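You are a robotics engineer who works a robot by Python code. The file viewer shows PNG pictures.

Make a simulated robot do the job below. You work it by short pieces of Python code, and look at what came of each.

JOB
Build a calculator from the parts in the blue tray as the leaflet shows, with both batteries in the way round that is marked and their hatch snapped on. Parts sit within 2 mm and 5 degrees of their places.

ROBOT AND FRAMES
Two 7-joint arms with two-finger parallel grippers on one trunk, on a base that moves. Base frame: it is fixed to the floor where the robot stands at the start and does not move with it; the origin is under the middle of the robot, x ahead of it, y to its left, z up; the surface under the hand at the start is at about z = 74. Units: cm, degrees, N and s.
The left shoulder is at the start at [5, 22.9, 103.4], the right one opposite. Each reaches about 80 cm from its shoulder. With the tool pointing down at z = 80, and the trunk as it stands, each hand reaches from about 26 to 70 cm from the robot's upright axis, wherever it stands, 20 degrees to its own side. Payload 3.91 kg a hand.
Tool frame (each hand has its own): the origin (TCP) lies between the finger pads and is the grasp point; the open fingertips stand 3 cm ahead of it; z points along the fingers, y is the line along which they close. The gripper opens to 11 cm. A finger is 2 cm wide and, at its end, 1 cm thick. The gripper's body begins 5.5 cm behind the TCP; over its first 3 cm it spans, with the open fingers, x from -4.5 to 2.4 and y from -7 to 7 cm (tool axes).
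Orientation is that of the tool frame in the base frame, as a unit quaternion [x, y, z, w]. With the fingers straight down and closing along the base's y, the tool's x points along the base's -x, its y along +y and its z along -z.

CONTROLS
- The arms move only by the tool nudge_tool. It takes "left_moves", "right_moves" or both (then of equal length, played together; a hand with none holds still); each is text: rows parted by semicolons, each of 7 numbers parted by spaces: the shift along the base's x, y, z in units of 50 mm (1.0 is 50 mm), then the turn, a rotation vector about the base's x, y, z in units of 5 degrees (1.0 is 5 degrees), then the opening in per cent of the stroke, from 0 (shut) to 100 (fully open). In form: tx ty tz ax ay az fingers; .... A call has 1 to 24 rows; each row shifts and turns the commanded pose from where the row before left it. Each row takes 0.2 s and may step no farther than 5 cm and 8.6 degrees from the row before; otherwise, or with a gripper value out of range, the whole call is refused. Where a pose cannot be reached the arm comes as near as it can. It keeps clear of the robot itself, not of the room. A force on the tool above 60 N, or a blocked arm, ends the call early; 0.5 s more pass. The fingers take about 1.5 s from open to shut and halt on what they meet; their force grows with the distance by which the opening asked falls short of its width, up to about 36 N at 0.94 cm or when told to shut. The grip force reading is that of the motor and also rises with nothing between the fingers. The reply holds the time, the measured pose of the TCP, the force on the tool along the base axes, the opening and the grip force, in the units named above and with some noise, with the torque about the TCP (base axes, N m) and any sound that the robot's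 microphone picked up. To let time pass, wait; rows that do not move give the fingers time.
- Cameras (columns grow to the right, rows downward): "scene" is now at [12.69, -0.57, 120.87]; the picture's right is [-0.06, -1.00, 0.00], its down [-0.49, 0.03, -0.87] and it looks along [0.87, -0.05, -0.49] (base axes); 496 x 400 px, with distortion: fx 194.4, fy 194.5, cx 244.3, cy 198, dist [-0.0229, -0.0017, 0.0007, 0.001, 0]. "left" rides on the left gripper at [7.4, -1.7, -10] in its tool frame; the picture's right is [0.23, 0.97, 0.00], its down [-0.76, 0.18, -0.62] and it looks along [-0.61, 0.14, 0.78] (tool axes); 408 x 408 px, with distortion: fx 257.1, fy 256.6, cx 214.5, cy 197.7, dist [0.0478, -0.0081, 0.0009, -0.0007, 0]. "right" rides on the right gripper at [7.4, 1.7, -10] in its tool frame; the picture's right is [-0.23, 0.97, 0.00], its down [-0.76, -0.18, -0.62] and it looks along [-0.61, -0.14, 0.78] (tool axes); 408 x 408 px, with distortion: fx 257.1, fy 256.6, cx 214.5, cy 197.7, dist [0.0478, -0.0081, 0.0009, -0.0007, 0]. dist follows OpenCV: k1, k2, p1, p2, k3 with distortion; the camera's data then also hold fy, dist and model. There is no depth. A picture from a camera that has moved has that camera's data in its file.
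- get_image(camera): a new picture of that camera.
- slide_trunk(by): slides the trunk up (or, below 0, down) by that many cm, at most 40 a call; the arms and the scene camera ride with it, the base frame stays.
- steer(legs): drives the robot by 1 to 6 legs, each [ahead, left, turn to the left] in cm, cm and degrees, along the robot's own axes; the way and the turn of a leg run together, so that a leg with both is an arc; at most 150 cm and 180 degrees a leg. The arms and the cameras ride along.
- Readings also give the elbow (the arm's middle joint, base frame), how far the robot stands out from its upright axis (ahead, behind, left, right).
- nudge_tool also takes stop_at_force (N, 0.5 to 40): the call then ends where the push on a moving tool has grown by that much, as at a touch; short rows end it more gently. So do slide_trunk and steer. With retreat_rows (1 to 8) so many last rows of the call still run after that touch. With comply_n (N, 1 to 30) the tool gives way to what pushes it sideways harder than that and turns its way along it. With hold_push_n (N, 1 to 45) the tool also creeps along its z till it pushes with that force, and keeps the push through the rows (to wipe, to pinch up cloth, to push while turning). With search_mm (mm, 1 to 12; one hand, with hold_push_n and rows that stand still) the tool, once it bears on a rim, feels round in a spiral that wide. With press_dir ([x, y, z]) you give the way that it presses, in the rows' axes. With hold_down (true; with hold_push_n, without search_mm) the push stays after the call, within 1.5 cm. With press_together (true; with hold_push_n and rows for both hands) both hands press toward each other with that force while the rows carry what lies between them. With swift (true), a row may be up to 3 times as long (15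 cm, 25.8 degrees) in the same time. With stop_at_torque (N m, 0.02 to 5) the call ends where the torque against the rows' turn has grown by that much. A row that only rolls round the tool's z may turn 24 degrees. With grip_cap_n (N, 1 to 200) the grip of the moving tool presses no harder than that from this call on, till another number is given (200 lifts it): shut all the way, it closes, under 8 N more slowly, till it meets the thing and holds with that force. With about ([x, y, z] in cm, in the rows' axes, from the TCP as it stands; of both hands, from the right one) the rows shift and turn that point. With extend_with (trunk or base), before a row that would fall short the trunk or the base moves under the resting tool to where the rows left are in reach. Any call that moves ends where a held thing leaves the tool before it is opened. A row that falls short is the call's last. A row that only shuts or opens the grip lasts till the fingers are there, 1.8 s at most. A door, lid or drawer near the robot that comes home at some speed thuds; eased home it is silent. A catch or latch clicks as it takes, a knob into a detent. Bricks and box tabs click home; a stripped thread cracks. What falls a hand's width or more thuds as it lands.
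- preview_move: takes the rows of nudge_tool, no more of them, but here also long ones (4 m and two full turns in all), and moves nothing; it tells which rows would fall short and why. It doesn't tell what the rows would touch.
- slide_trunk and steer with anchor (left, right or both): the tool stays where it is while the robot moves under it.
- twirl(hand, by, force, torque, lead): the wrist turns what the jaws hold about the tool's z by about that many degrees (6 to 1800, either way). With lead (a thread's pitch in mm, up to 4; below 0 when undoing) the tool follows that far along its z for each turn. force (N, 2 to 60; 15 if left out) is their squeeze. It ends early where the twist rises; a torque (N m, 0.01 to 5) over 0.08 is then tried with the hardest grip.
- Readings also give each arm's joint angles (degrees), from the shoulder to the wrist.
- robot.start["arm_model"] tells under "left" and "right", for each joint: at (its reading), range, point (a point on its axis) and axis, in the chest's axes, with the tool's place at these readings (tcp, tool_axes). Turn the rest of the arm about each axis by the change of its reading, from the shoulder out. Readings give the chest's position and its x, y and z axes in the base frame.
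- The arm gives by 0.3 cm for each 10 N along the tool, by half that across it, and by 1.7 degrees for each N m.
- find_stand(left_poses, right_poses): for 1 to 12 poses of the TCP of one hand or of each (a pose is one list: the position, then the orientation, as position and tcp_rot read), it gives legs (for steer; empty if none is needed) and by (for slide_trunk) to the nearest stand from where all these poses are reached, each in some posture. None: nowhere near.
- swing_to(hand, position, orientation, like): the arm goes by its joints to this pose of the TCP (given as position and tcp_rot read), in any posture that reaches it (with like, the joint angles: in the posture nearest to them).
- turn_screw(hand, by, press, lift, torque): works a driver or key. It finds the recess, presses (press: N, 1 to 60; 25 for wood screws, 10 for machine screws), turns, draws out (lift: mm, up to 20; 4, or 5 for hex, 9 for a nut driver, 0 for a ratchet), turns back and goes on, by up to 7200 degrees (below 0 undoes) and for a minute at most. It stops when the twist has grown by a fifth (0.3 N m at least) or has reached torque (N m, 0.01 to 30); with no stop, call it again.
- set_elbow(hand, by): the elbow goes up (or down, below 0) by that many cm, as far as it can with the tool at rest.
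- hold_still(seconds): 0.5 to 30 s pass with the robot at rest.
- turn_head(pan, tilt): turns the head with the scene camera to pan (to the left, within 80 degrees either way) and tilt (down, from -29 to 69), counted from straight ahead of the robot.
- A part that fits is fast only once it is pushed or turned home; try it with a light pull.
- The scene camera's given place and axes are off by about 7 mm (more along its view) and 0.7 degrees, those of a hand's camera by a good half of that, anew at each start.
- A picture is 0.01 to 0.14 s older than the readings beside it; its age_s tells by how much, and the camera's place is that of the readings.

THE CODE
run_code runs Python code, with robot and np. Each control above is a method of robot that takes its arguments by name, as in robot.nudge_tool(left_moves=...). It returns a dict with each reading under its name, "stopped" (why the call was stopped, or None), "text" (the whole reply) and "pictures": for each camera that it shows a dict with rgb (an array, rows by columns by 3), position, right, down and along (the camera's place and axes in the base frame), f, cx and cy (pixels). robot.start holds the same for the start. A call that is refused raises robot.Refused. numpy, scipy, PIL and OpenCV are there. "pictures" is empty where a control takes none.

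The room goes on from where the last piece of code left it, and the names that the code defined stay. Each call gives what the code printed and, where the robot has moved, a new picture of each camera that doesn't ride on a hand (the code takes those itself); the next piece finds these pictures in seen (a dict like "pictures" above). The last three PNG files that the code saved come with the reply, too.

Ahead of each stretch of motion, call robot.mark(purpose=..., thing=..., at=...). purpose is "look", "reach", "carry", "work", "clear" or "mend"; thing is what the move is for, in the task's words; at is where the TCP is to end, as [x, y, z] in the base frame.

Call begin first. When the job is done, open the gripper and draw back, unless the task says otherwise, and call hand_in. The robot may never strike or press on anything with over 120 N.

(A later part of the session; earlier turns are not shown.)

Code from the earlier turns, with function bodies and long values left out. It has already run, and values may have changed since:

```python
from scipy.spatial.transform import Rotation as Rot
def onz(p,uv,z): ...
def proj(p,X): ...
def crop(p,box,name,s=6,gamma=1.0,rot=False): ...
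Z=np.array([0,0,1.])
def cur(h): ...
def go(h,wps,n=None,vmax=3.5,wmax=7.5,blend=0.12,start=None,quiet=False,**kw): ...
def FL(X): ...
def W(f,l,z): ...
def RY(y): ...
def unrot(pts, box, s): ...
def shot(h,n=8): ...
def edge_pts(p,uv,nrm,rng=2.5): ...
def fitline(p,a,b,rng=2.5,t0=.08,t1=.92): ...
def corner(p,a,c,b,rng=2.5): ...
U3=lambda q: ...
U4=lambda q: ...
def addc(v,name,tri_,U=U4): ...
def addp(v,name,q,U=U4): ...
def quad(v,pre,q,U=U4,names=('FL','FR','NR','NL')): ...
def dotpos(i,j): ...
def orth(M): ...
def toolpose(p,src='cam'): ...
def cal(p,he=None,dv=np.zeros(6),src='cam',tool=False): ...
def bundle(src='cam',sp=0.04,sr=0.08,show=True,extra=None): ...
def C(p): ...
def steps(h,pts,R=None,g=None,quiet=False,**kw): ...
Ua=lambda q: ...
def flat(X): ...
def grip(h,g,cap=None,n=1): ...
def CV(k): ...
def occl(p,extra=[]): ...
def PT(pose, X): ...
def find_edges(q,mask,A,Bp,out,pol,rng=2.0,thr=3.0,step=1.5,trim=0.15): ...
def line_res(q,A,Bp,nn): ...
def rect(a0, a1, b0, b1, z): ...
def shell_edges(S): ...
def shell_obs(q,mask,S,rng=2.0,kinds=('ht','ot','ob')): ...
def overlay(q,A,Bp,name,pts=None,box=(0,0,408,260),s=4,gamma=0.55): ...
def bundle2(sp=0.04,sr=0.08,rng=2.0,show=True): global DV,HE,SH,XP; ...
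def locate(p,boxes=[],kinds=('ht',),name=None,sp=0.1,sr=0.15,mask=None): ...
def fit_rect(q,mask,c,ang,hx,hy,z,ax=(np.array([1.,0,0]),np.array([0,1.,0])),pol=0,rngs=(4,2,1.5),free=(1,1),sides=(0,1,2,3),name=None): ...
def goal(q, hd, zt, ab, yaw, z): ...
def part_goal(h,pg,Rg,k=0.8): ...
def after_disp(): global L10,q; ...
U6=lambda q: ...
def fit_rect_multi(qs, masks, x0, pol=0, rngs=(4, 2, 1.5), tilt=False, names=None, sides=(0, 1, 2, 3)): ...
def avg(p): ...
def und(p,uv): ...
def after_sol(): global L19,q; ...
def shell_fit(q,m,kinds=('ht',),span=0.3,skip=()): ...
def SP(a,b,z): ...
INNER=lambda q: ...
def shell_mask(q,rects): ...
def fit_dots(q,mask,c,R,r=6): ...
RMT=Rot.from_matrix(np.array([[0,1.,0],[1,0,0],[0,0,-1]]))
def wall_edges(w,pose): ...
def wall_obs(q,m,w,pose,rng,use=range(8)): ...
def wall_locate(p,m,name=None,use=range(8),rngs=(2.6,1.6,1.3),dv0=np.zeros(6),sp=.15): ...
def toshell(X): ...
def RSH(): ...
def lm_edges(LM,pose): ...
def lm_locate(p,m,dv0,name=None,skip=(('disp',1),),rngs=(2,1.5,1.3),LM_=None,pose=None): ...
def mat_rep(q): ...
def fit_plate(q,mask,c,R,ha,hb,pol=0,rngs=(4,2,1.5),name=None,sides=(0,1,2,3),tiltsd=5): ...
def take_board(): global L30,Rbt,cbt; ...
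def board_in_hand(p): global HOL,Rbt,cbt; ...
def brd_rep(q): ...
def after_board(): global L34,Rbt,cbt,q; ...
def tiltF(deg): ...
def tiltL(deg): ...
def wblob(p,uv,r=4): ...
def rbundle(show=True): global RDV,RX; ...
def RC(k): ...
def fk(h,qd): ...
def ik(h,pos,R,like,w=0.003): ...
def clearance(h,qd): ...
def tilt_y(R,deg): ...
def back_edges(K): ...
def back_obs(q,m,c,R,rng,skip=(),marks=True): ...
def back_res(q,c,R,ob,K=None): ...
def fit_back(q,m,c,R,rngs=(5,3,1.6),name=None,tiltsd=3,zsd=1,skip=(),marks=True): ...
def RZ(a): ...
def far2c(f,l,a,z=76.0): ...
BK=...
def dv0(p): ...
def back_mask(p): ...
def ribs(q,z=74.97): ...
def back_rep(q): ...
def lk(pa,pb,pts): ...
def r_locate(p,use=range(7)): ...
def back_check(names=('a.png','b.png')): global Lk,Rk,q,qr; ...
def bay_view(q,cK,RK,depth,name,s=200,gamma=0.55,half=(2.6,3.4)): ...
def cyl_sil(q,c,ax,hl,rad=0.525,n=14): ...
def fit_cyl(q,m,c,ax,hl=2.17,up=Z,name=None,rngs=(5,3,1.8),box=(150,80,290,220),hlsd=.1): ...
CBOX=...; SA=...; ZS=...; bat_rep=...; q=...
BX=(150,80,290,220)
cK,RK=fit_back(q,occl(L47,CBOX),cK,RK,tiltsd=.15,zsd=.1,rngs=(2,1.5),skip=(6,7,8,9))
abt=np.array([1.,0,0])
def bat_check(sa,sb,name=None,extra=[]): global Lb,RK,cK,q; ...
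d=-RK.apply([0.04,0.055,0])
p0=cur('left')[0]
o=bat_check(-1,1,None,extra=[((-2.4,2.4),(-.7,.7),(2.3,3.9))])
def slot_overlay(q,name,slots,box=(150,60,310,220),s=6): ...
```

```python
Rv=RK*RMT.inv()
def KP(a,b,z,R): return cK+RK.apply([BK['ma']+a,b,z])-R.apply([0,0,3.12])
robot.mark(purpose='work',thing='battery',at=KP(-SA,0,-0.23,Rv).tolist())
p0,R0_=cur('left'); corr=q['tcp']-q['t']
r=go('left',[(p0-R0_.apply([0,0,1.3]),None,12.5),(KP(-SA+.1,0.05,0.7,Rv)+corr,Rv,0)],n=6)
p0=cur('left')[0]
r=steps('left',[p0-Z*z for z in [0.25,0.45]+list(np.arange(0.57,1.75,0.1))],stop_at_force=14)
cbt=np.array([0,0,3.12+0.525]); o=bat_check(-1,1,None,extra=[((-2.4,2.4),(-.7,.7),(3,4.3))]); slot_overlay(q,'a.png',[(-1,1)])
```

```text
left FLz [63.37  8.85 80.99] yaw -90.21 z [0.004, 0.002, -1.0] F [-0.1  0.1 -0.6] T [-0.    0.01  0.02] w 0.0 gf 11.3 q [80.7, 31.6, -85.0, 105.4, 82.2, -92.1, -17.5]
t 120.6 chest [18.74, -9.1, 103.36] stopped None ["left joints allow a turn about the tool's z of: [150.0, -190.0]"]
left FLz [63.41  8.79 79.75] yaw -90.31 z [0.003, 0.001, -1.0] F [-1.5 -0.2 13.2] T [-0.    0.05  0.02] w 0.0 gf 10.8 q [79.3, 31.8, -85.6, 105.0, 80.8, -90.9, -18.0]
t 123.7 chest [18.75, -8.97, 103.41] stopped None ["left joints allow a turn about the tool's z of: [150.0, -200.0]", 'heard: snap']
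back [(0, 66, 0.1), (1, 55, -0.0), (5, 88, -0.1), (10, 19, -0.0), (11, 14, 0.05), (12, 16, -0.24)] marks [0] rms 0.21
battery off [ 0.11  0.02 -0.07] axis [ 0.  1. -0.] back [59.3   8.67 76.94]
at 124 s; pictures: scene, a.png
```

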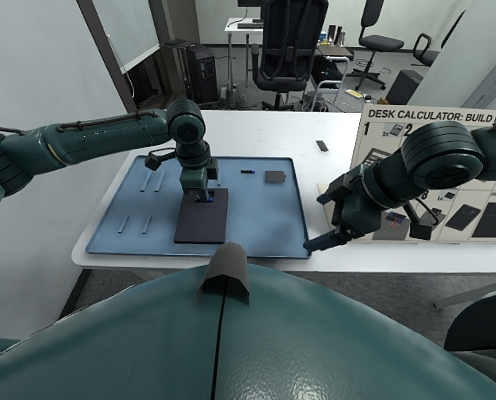

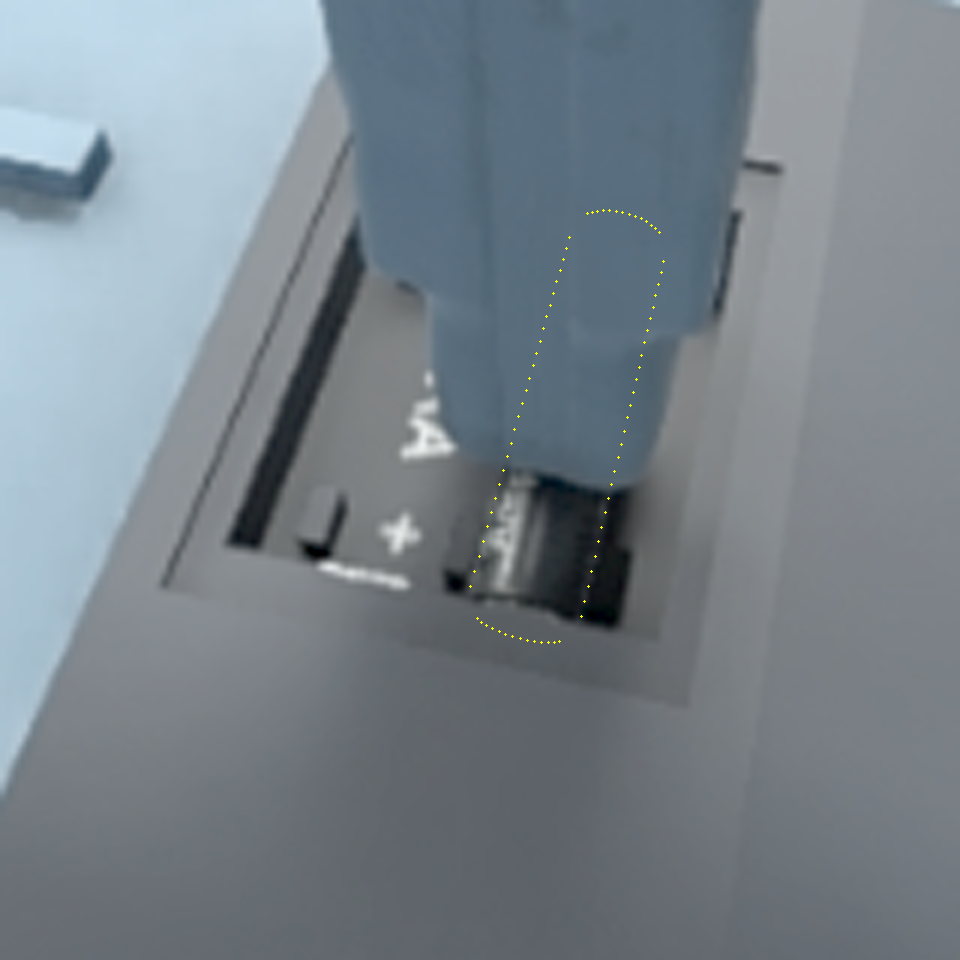

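```python
robot.mark(purpose='reach',thing='second battery',at=W(75.78,-2.72,77.7).tolist())
p0=cur('left')[0]
r=go('left',[(p0+Z*2.0,None,0),(W(66.8,5.2,82.3),RY(-90.8),15)],n=5)
L48=shot('left',10); q=avg(L48); cK,RK=fit_back(q,occl(L48),cK,RK,tiltsd=.1,zsd=.1,skip=(6,7,8,9),marks=False); slot_overlay(q,'a.png',[(-1,1)],box=(100,0,270,150))
r=go('left',[(W(74.5,-1.3,81.0),),(W(75.78,-2.72,79.2),RY(-90.9),15)],n=7)
L49=shot('left',10); q=avg(L49)
cb,ab,hb_=fit_cyl(q,occl(L49),W(75.78,-2.72,74.83),RZ(-.9).apply([0,1,0]),name='b.png'); print(FL(cb),FL(ab),FL(q['t']))
```

```text
left FLz [66.58  5.36 81.93] yaw -90.72 z [-0.006, -0.001, -1.0] F [ 0.  -0.8 -0.1] T [-0.01  0.01 -0.03] w 1.63 gf 0.1 q [82.6, 23.4, -85.1, 94.0, 83.5, -92.5, -21.0]
t 125.2 chest [18.64, -8.97, 103.4] stopped None ["left joints allow a turn about the tool's z of: [150.0, -200.0]"]
back [(0, 90, -0.11), (4, 20, 0.01), (5, 75, -0.0), (10, 43, 0.08), (11, 43, 0.05), (12, 35, -0.11), (13, 37, 0.16)] marks [] rms 0.19
left FLz [75.96 -2.71 78.9 ] yaw -90.72 z [0.001, 0.002, -1.0] F [-0.1 -0.4 -0.4] T [-0.04  0.01 -0.02] w 1.63 gf 0.1 q [81.6, -0.8, -85.7, 52.7, 80.5, -88.4, -38.1]
t 127.1 chest [18.65, -8.98, 103.4] stopped None ["left joints allow a turn about the tool's z of: [130.0, -210.0]"]
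cyl n 48 med res 0.61 half 2.170 turn -4.06
[[75.59 -3.02 74.83]] [[0.09 1.   0.  ]] [[75.93 -2.74 78.92]]
at 127 s; pictures: scene, a.png, b.png
```

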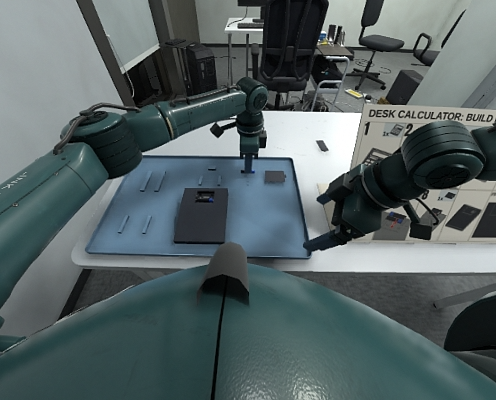

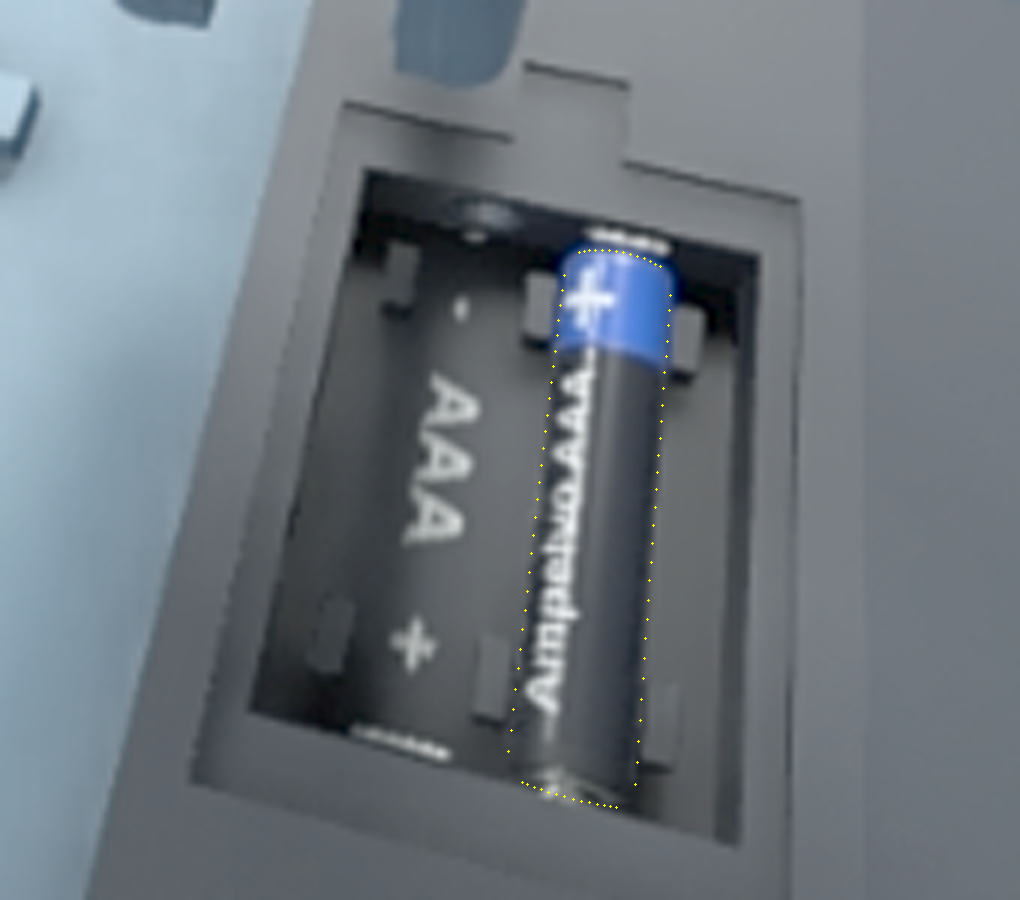

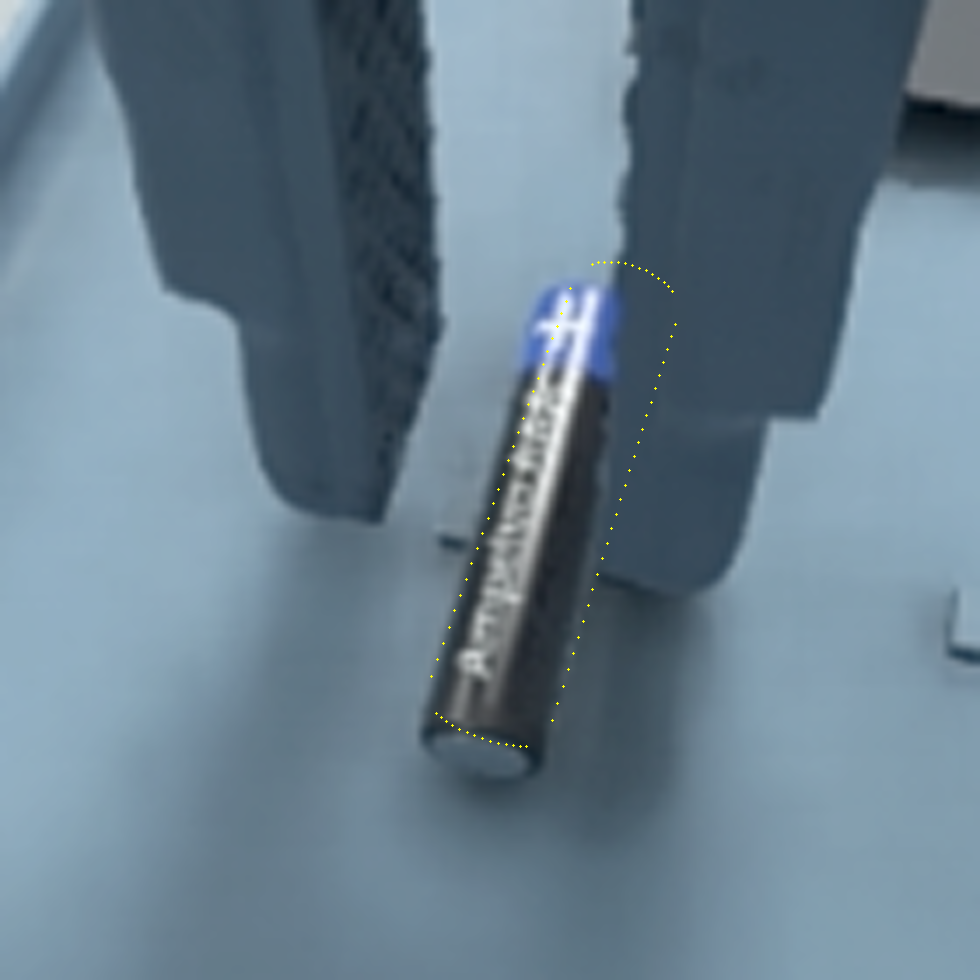

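```python
e=onz(q,unrot([484,756],BX,7),74.83)[0]; cb=e-RZ(-.9).apply([0,2.165,0]); tip=q['t']+q['Rt']@[0,0,3]; d=cb-tip; d[2]=0; print(FL(cb),FL(d))
p0=cur('left')[0]; p1=p0+d*0.8
r=steps('left',[p0+d*.5-Z*.15]+[p1-Z*z for z in [0.35,0.6,0.8,0.95]+list(np.arange(1.04,1.65,0.07))],stop_at_force=2.5)
L50=shot('left',8); q=avg(L50); print(FL(q['t'])); crop(L50,BX,'a.png',7,0.7,rot=True)
```

```text
[[75.68 -2.7  74.83]] [[-0.25  0.04  0.  ]]
left FLz [75.68 -2.76 77.72] yaw -90.63 z [0.004, 0.002, -1.0] F [ 0.2 -0.6 -0.2] T [-0.01  0.01  0.02] w 1.63 gf 0.4 q [80.4, -0.5, -86.0, 53.2, 79.6, -87.5, -37.7]
t 130.1 chest [18.64, -8.97, 103.4] stopped stopped in row 12 (left hand): the force on the tool changed by as much as was asked; the commanded pose now lies on the row's line, as far along as the tool got ["left joints allow a turn about the tool's z of: [130.0, -210.0]", "stopped in row 12 (left hand): the force on the tool changed by as much as was asked; the commanded pose now lies on the row's line, as far along as the tool got"]
[[75.7 -2.8 77.7]]
at 130 s; pictures: scene, a.png
```

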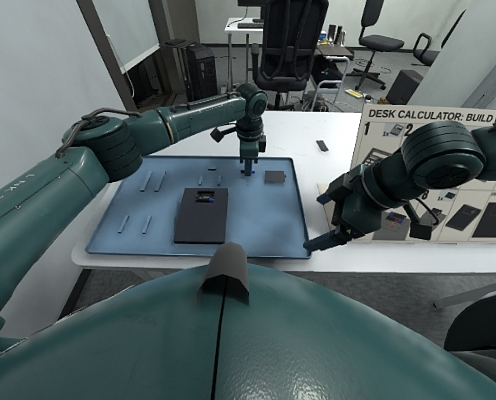

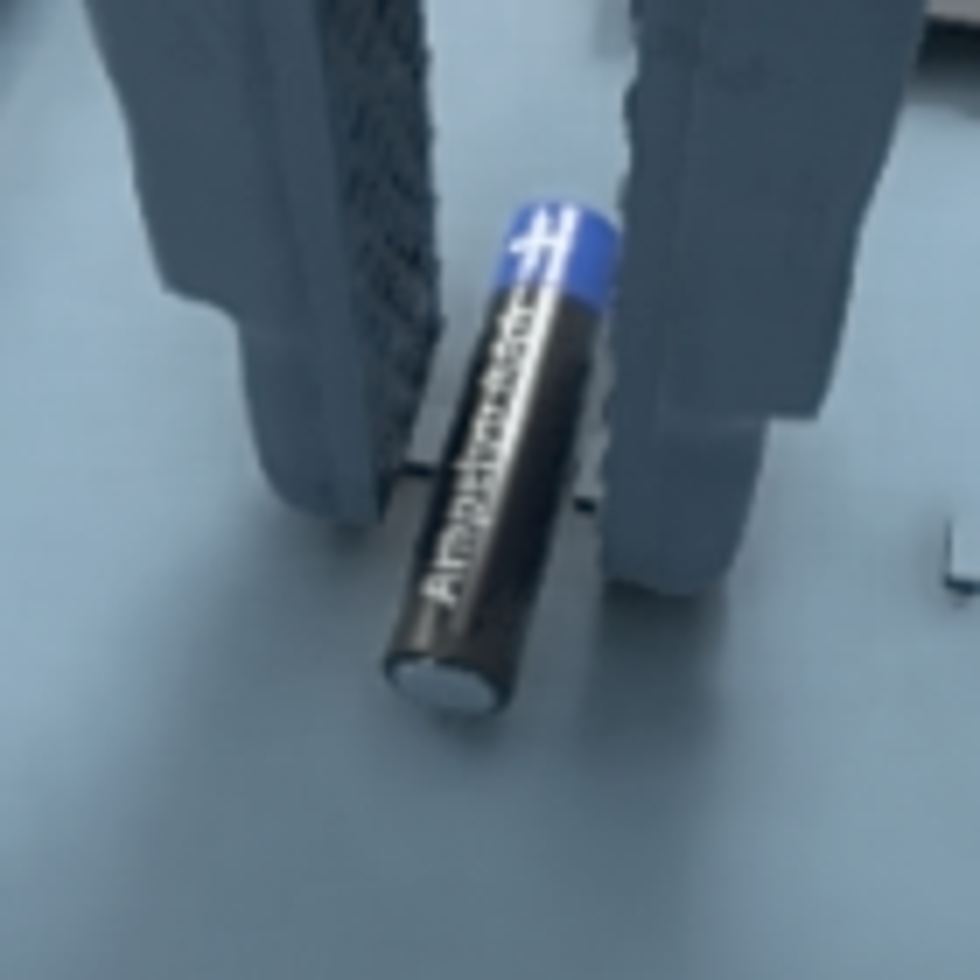

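```python
r=grip('left',0,15)
if 0.85<r['left_grip_width']<1.1:
    L51=shot('left',8); crop(L51,BX,'c.png',7,0.7,rot=True)
    Rv2=RK*Rot.from_euler('z',180,degrees=True)*RMT.inv(); cbt=np.array([0.0,0,2.89]); pH=cK+RK.apply([BK['ma']+SA-.04,-0.06,0.85])-Rv2.apply(cbt)
    robot.mark(purpose='carry',thing='second battery',at=(pH-Z*0.7).tolist())
    p0=cur('left')[0]; r=go('left',[(p0+Z*2.5,),(W(70.5,2.5,83.5),RY(-5))],wmax=8)
    if r['stopped'] is None:
        r=go('left',[(pH+Z*1.2,Rv2),(pH,)],wmax=8,n=17)
        o=bat_check(1,-1,extra=[]); crop(Lb,BX,'a.png',7,0.55,rot=True); _=fit_back(q,occl(Lb,CBOX),cK,RK,tiltsd=.1,zsd=.1,rngs=(1.5,),skip=(6,7,8,9),name='b.png')
```

```text
left FLz [75.78 -2.65 77.69] yaw -90.63 z [0.004, 0.002, -1.0] F [-0.1 -0.5  0.5] T [-0.01 -0.04 -0.03] w 0.96 gf 19.3 q [80.4, -0.6, -86.0, 53.0, 79.6, -87.5, -37.8]
t 131.1 chest [18.65, -8.98, 103.4] stopped None ['left_mean force: [-0.05, -0.09, 0.14]', 'right_mean force: [0.0, -0.07, 0.05]', "left joints allow a turn about the tool's z of: [130.0, -210.0]"]
left FLz [70.38  2.34 83.57] yaw -5.15 z [0.006, 0.001, -1.0] F [ 0.2  1.4 -0.1] T [ 0.01  0.   -0.01] w 0.96 gf 18.5 q [81.3, 14.6, -78.9, 80.8, 79.9, -97.4, 59.0]
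t 134.5 chest [18.65, -8.98, 103.37] stopped None ["left joints allow a turn about the tool's z of: [230.0, -120.0]"]
left FLz [64.54  8.8  80.85] yaw 90.20 z [-0.004, -0.002, -1.0] F [ 0.1  0.3 -0.7] T [-0.    0.01  0.02] w 0.96 gf 19.1 q [71.5, 29.2, -73.7, 102.0, 75.8, -99.9, 158.9]
t 138.3 chest [18.71, -9.03, 103.43] stopped None ["left joints allow a turn about the tool's z of: [330.0, -20.0]"]
back [(0, 57, -0.04), (1, 66, -0.01), (2, 1, 0.08), (3, 51, 0.06), (10, 12, 0.15), (11, 24, -0.03), (13, 18, 0.0)] marks [] rms 0.15
battery off [-0.06 -0.06  1.71] axis [ 0. -1.  0.] back [59.26  8.95 77.03]
back [(0, 56, -0.02), (1, 66, -0.01), (2, 1, 0.14), (3, 51, 0.09), (10, 12, 0.15), (11, 23, -0.01), (13, 21, 0.06)] marks [] rms 0.20
at 138 s; pictures: scene, c.png, a.png, b.png
```

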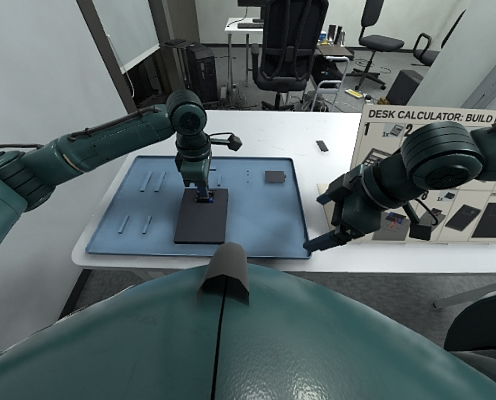

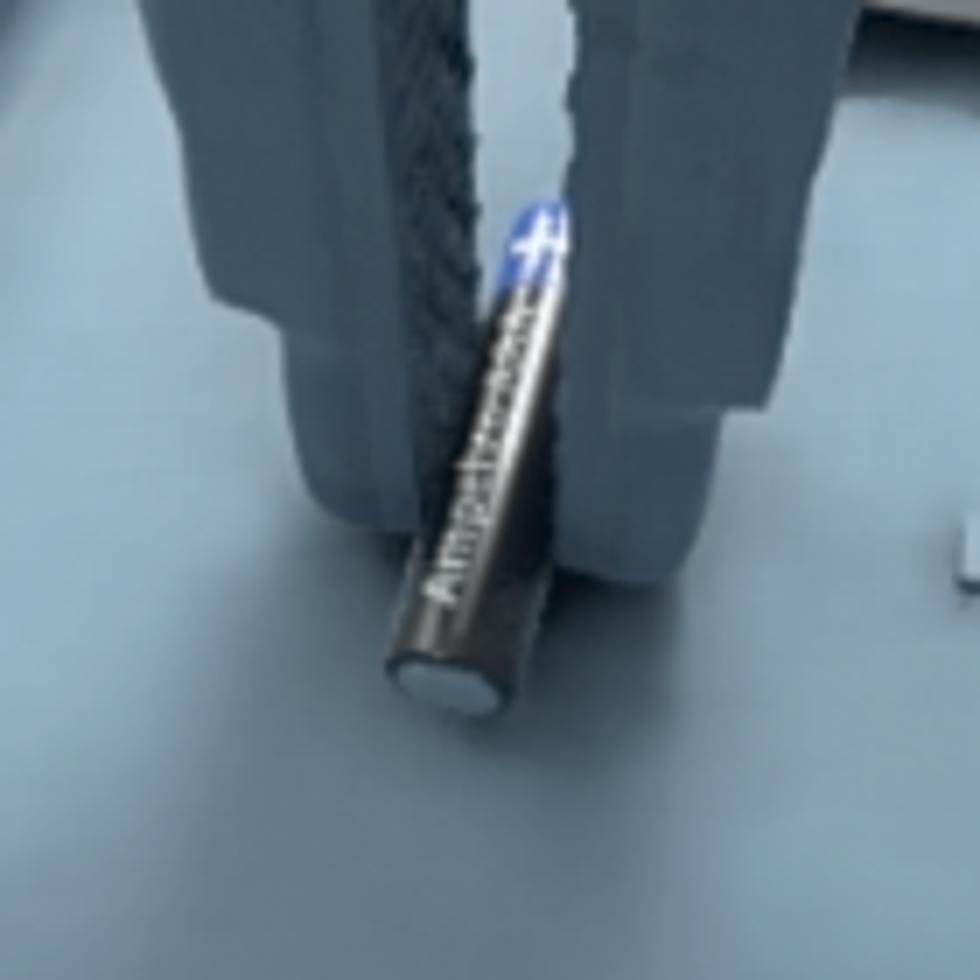

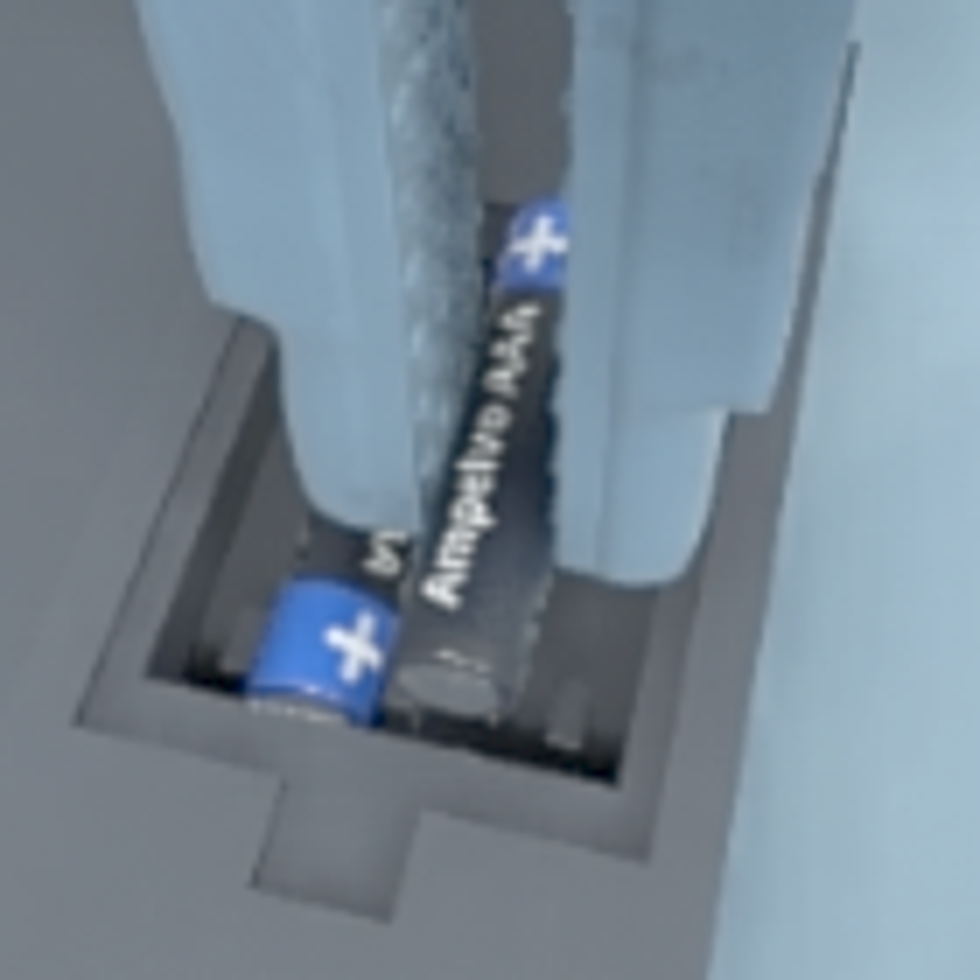

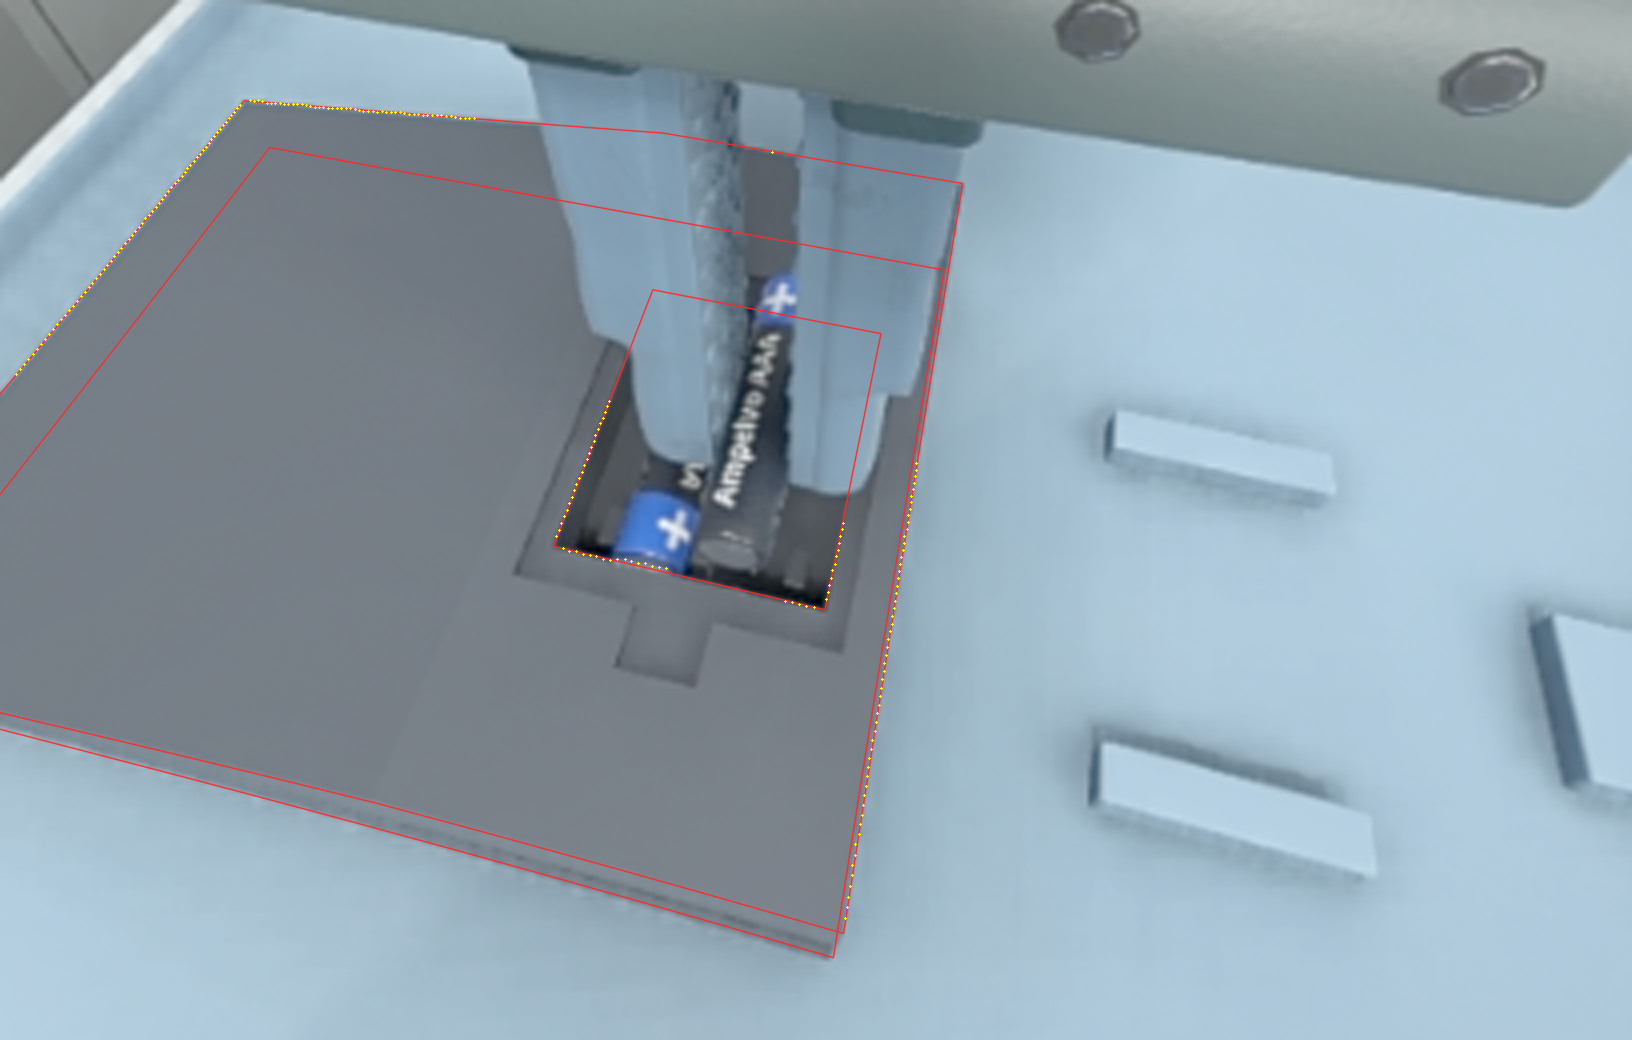

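```python
import inspect
print(cur('left'), FL(cur('left')[0]))
print(cbt,SA,ZS,BK)
```

```text
(array([ 62.79, -17.34,  80.85]), Rotation.from_matrix(array([[-0.39, -0.92, -0.  ],
                            [-0.92,  0.39, -0.  ],
                            [ 0.  ,  0.  , -1.  ]]))) [[64.54  8.8  80.85]]
[0.   0.   2.89] 0.71 0.750500230203137 {'ha': np.float64(7.595366071128998), 'hb': np.float64(5.907366562248823), 'ak': np.float64(1.8359978389038678), 'zs': np.float64(1.2068569251168444), 'H': 2.62, 'ya0': np.float64(2.709649647249267), 'ya1': np.float64(6.678382380414932), 'yb': np.float64(2.3547088604607627), 'zr': np.float64(0.15214459352350979), 'ma': np.float64(4.693753297226054), 'mda': np.float64(0.7465552299549197), 'mb': np.float64(1.4975424813917737), 'zf': np.float64(1.275500230203137)}
at 138 s; pictures: none, as the robot has not moved
```

```python
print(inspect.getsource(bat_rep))
cbt=np.array([0.03,0,2.89])
off=bat_check(1,-1,'b2.png'); print(off)
Rb=shot('right',4); crop(Rb,(190,160,345,260),'r.png',6,0.6,rot=True)
```

```text
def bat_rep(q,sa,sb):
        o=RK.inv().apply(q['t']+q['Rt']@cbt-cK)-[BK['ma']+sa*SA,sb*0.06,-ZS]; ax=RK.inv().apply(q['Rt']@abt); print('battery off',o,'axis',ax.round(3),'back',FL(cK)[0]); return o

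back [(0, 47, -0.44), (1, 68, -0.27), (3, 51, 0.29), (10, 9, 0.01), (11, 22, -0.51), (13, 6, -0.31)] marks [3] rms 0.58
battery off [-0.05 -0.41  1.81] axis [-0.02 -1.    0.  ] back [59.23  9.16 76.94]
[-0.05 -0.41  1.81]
at 138 s; pictures: b2.png, r.png
```

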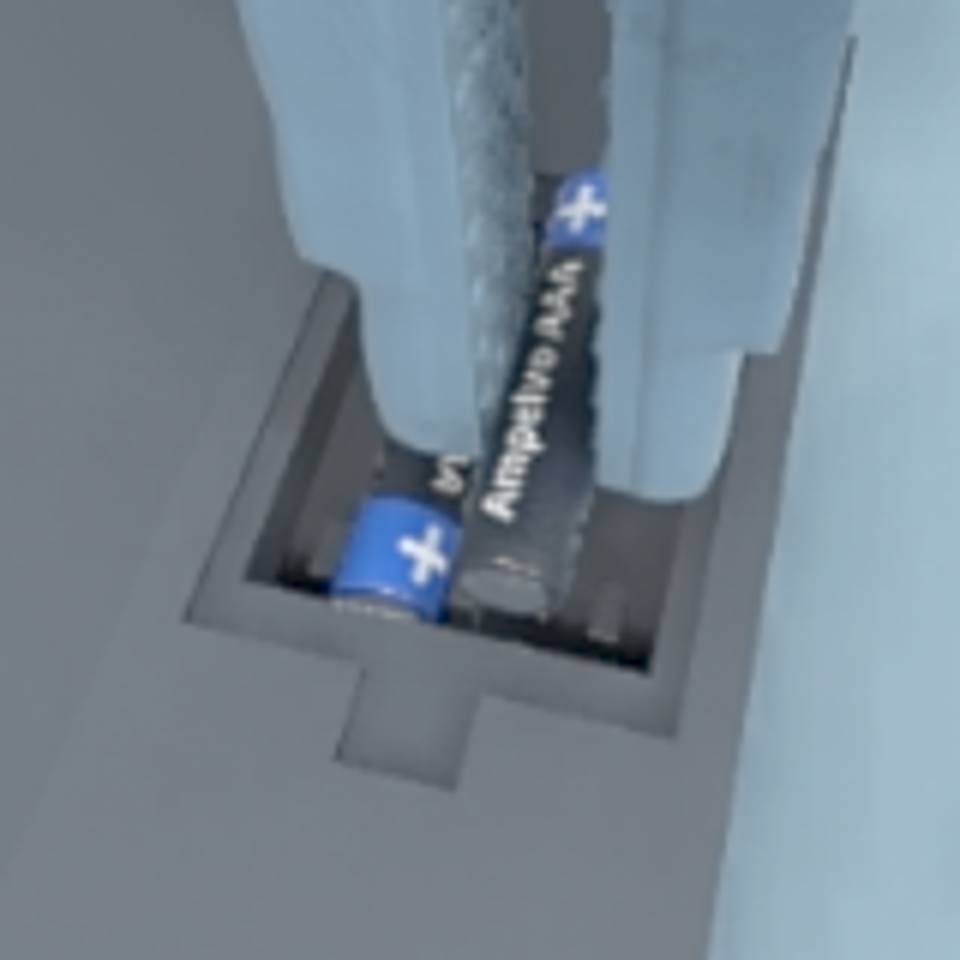

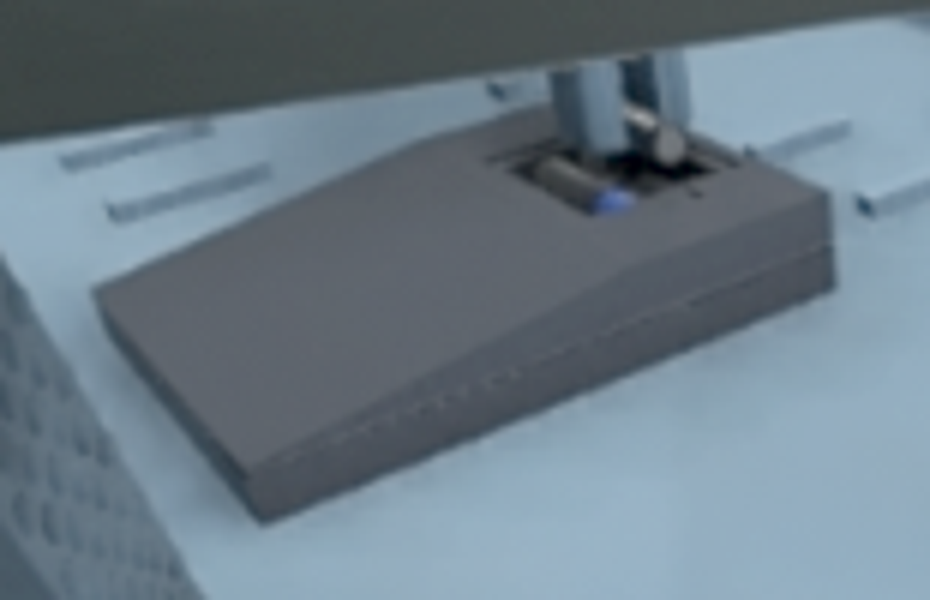

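```python
cKb,RKb=cK,RK
c0=W(59.27,8.8,77.03)
c1,R1=fit_back(q,occl(Lb,CBOX),c0,RK,tiltsd=.1,zsd=.1,rngs=(4,2,1.5),skip=(6,7,8,9),marks=False,name='f1.png'); print(FL(c1))
c2,R2=fit_back(q,occl(Lb,CBOX),cKb,RK,tiltsd=.1,zsd=.1,rngs=(4,2,1.5),skip=(6,7,8,9),marks=False,name='f2.png'); print(FL(c2))
```

```text
back [(0, 56, -0.0), (1, 67, -0.0), (2, 1, 0.1), (3, 51, 0.0), (10, 12, 0.15), (11, 23, -0.0), (13, 21, 0.09)] marks [] rms 0.19
[[59.26  8.96 77.04]]
back [(0, 56, -0.01), (1, 67, 0.0), (2, 1, 0.02), (3, 51, 0.0), (10, 12, 0.15), (11, 23, 0.0), (13, 21, 0.11)] marks [] rms 0.19
[[59.26  8.96 77.03]]
at 138 s; pictures: f1.png, f2.png
```

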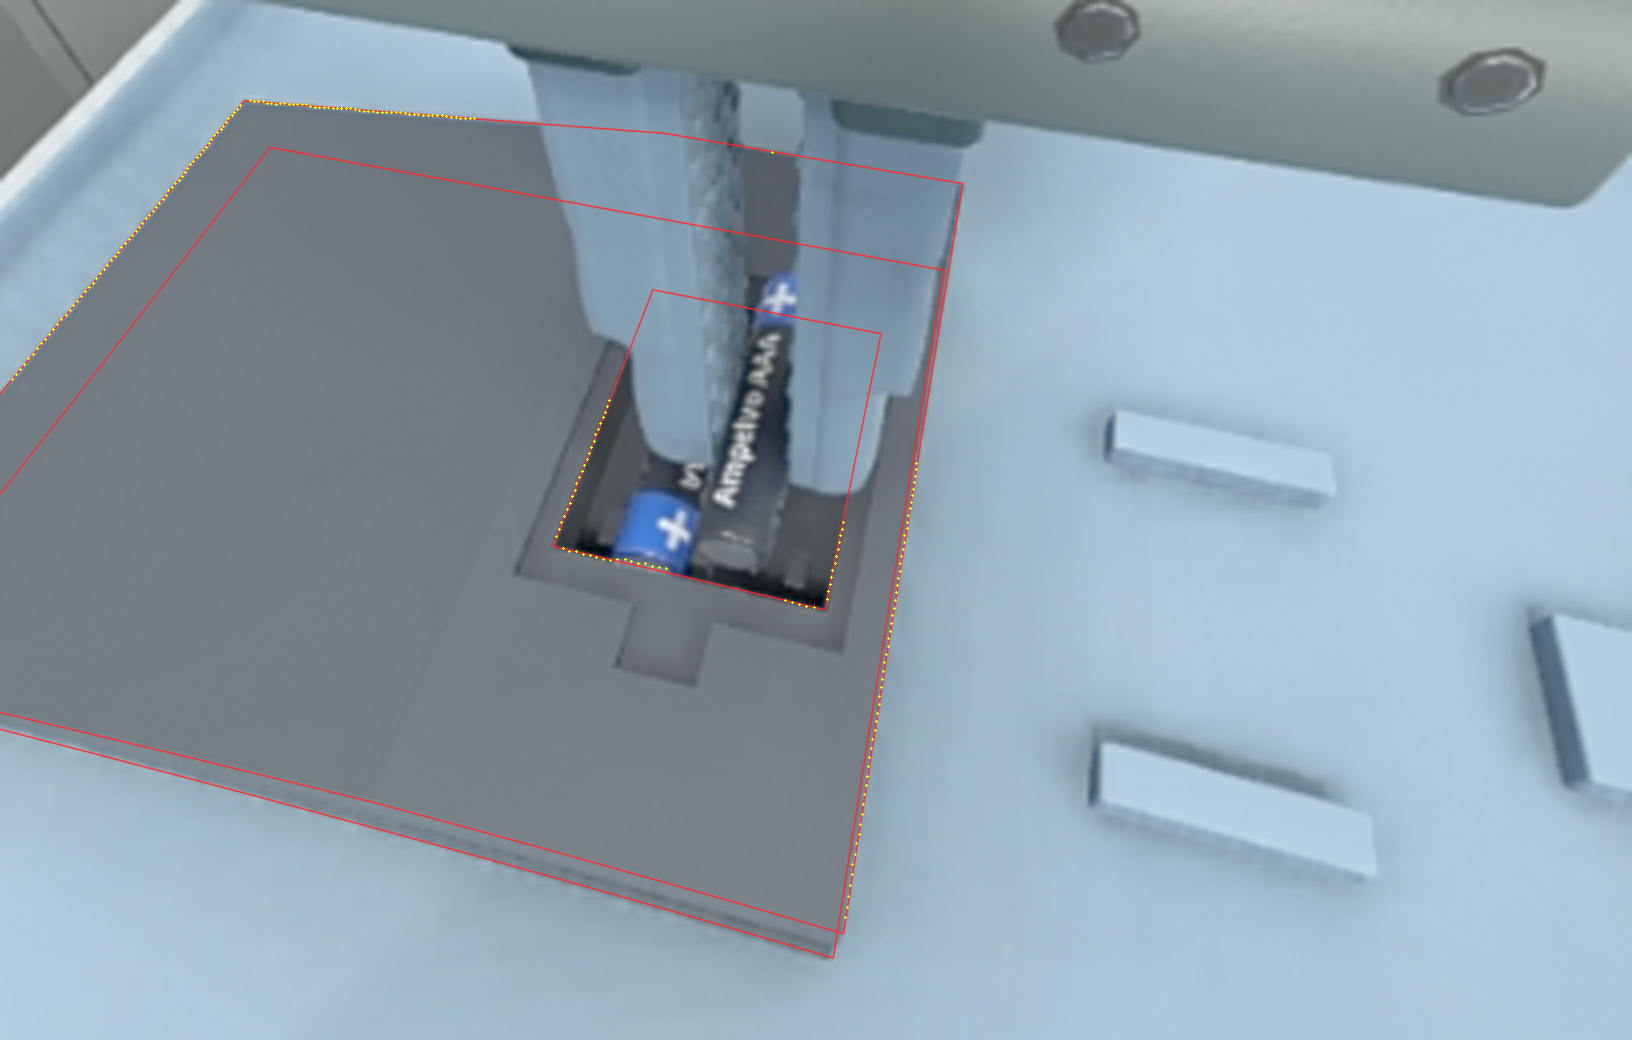

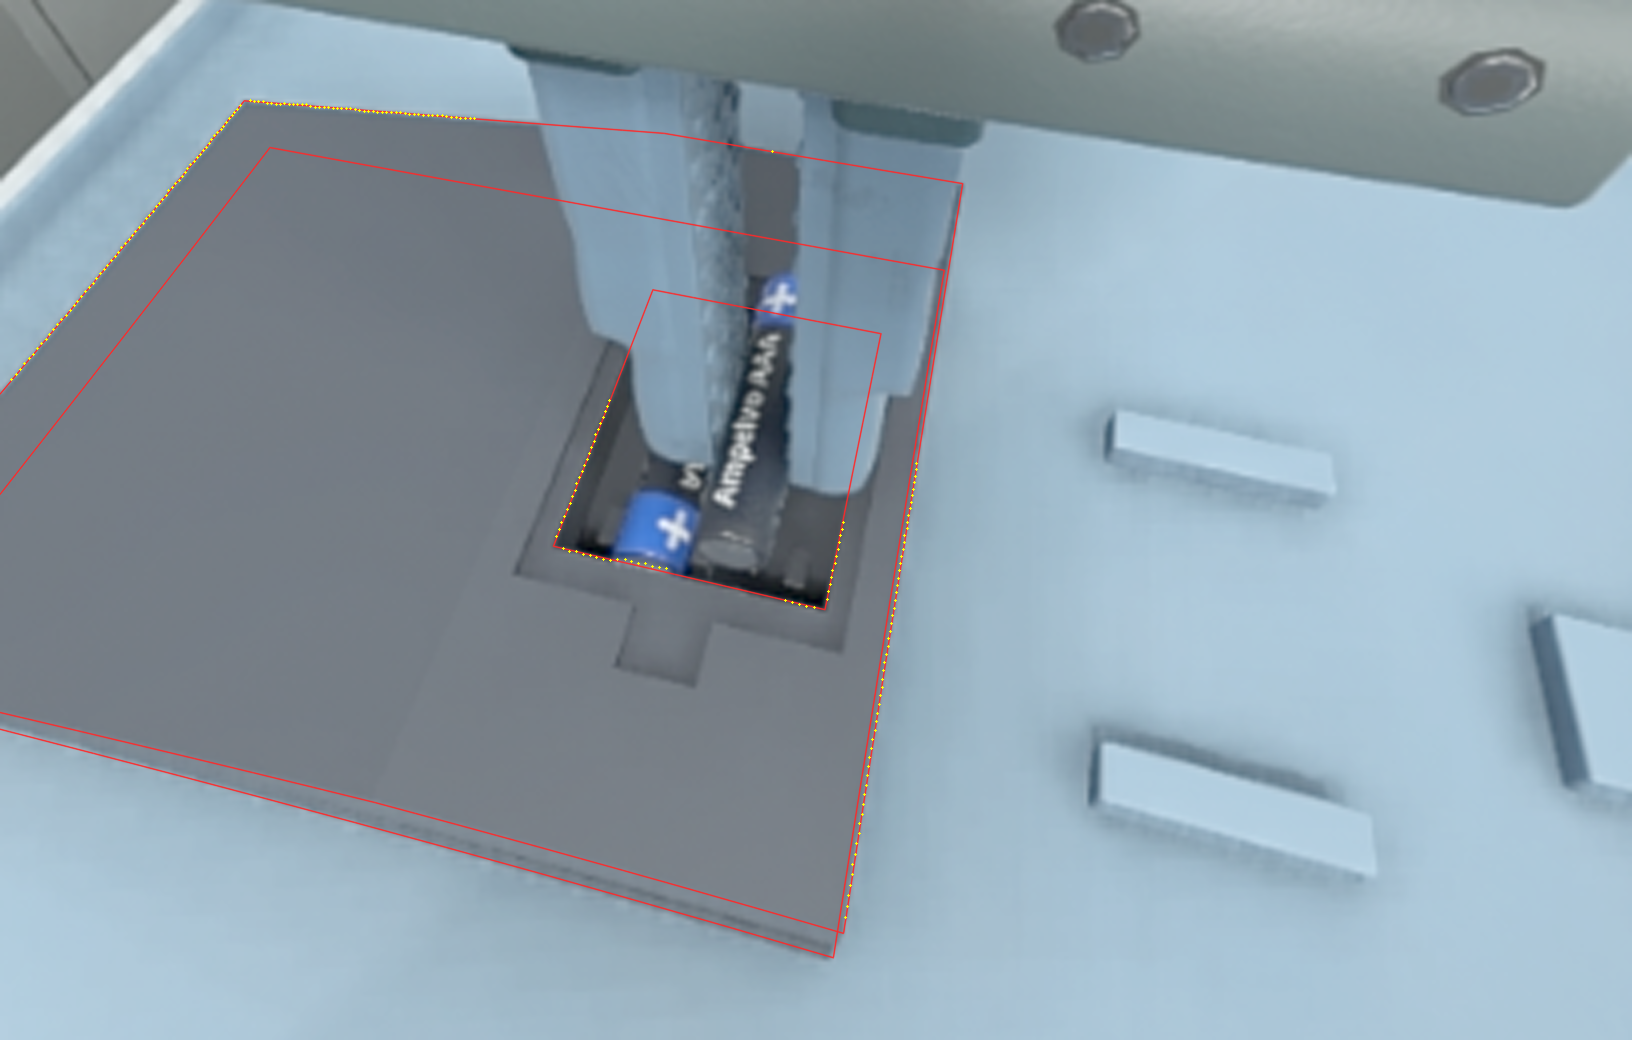

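```python
cK,RK=c1,R1
def bat_check(sa,sb,name=None,extra=[],boxes=None,skip=(6,7,8,9)):
    global q,cK,RK,Lb
    Lb=shot('left',10); q=avg(Lb)
    cK,RK=fit_back(q,occl(Lb,(CBOX if boxes is None else boxes)+extra),cK,RK,tiltsd=.1,zsd=.1,rngs=(4,2,1.5),skip=skip,marks=False)
    if name: crop(Lb,(150,60,310,220),name,6,0.55,rot=True)
    return bat_rep(q,sa,sb)
off=bat_check(1,-1); off=bat_check(1,-1)
print(FL(q['t']),FL(q['tcp']), RK.apply([0,0,1]))
# end face of the held battery in the tool frame
qt=cal(Lb,tool=True)
print(unrot([(507,592)],(150,60,310,220),6))
print(proj(qt,[cbt+np.array([2.165,0,0])*s for s in (1,)]), abt)
pts=proj(q,cyl_sil(q,q['t']+q['Rt']@cbt,q['Rt']@abt,2.165)[0]); overlay(q,[],[],'ob.png',pts,box=(150,60,310,220),s=6)
```

```text
back [(0, 56, -0.1), (1, 66, -0.0), (2, 1, 0.0), (3, 51, 0.0), (10, 12, 0.15), (11, 23, -0.0), (13, 21, 0.1)] marks [] rms 0.19
battery off [-0.06 -0.1   1.71] axis [ 0. -1.  0.] back [59.26  8.96 77.04]
back [(0, 56, -0.1), (1, 66, -0.0), (2, 1, 0.0), (3, 51, 0.0), (10, 12, 0.15), (11, 23, -0.0), (13, 21, 0.11)] marks [] rms 0.19
battery off [-0.06 -0.1   1.71] axis [ 0. -1.  0.] back [59.26  8.96 77.04]
[[64.61  8.84 80.89]] [[64.54  8.8  80.85]] [-0.  0.  1.]
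[[225.   120.83]]
[[225.15 121.08]] [1. 0. 0.]
at 138 s; pictures: ob.png
```

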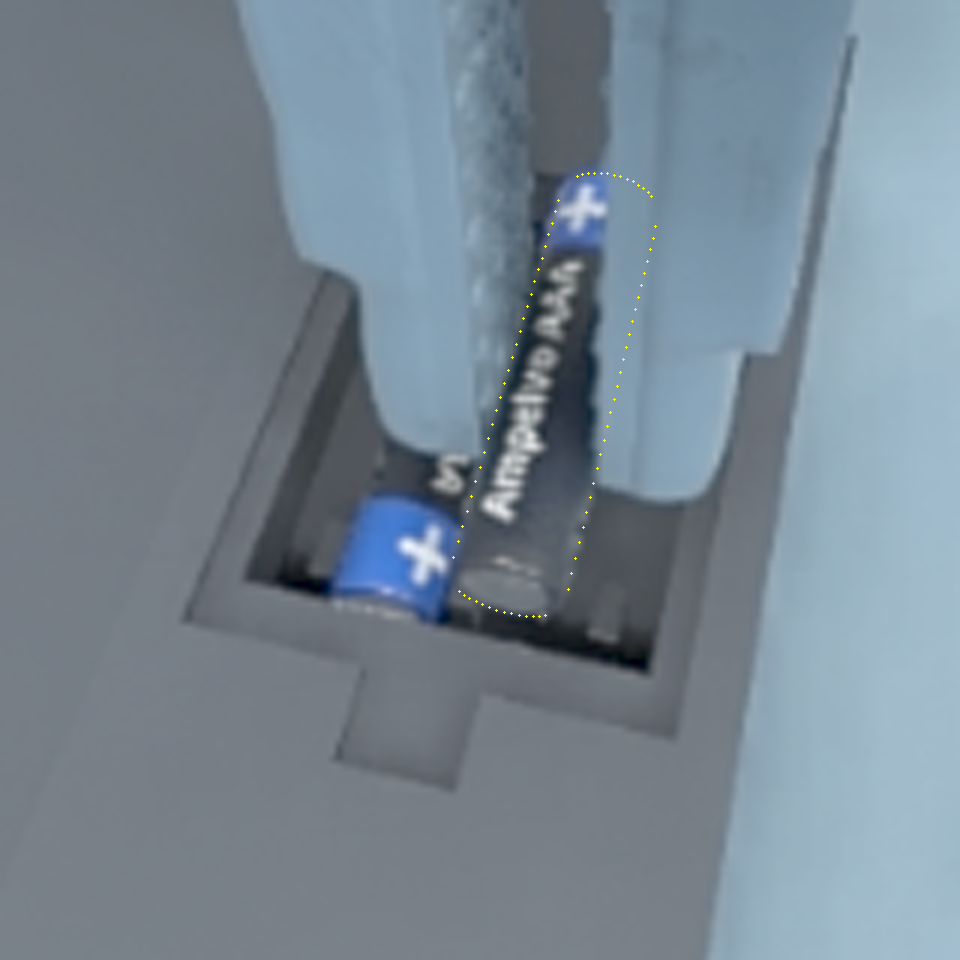

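```python
p0=cur('left')[0]
d=RK.apply([0.01,0.08,0])
robot.mark(purpose='carry',thing='second battery',at=list(p0+d+[0,0,-0.9]))
pts=[p0+d+[0,0,-0.25]]+[p0+d+[0,0,-z] for z in np.arange(0.4,1.15,0.08)]
r=steps('left',pts,stop_at_force=3)
off=bat_check(1,-1,'b2.png')
Rb=shot('right',4); crop(Rb,(190,160,345,260),'r.png',6,0.6,rot=True)
```

```text
left FLz [64.64  8.86 79.93] yaw 90.04 z [-0.001, -0.002, -1.0] F [ 0.4 -0.   2.8] T [ 0.   -0.09 -0.03] w 0.96 gf 19.4 q [70.6, 29.5, -74.2, 102.2, 74.7, -99.1, 158.7]
t 141.0 chest [18.7, -9.03, 103.44] stopped None ["left joints allow a turn about the tool's z of: [330.0, -20.0]"]
back [(0, 53, -0.01), (1, 59, 0.0), (2, 2, -0.05), (3, 51, -0.0), (10, 9, 0.1), (11, 20, 0.0), (13, 20, 0.08)] marks [] rms 0.16
battery off [-0.13  0.01  0.8 ] axis [ 0. -1.  0.] back [59.28  8.89 77.04]
at 141 s; pictures: scene, b2.png, r.png
```

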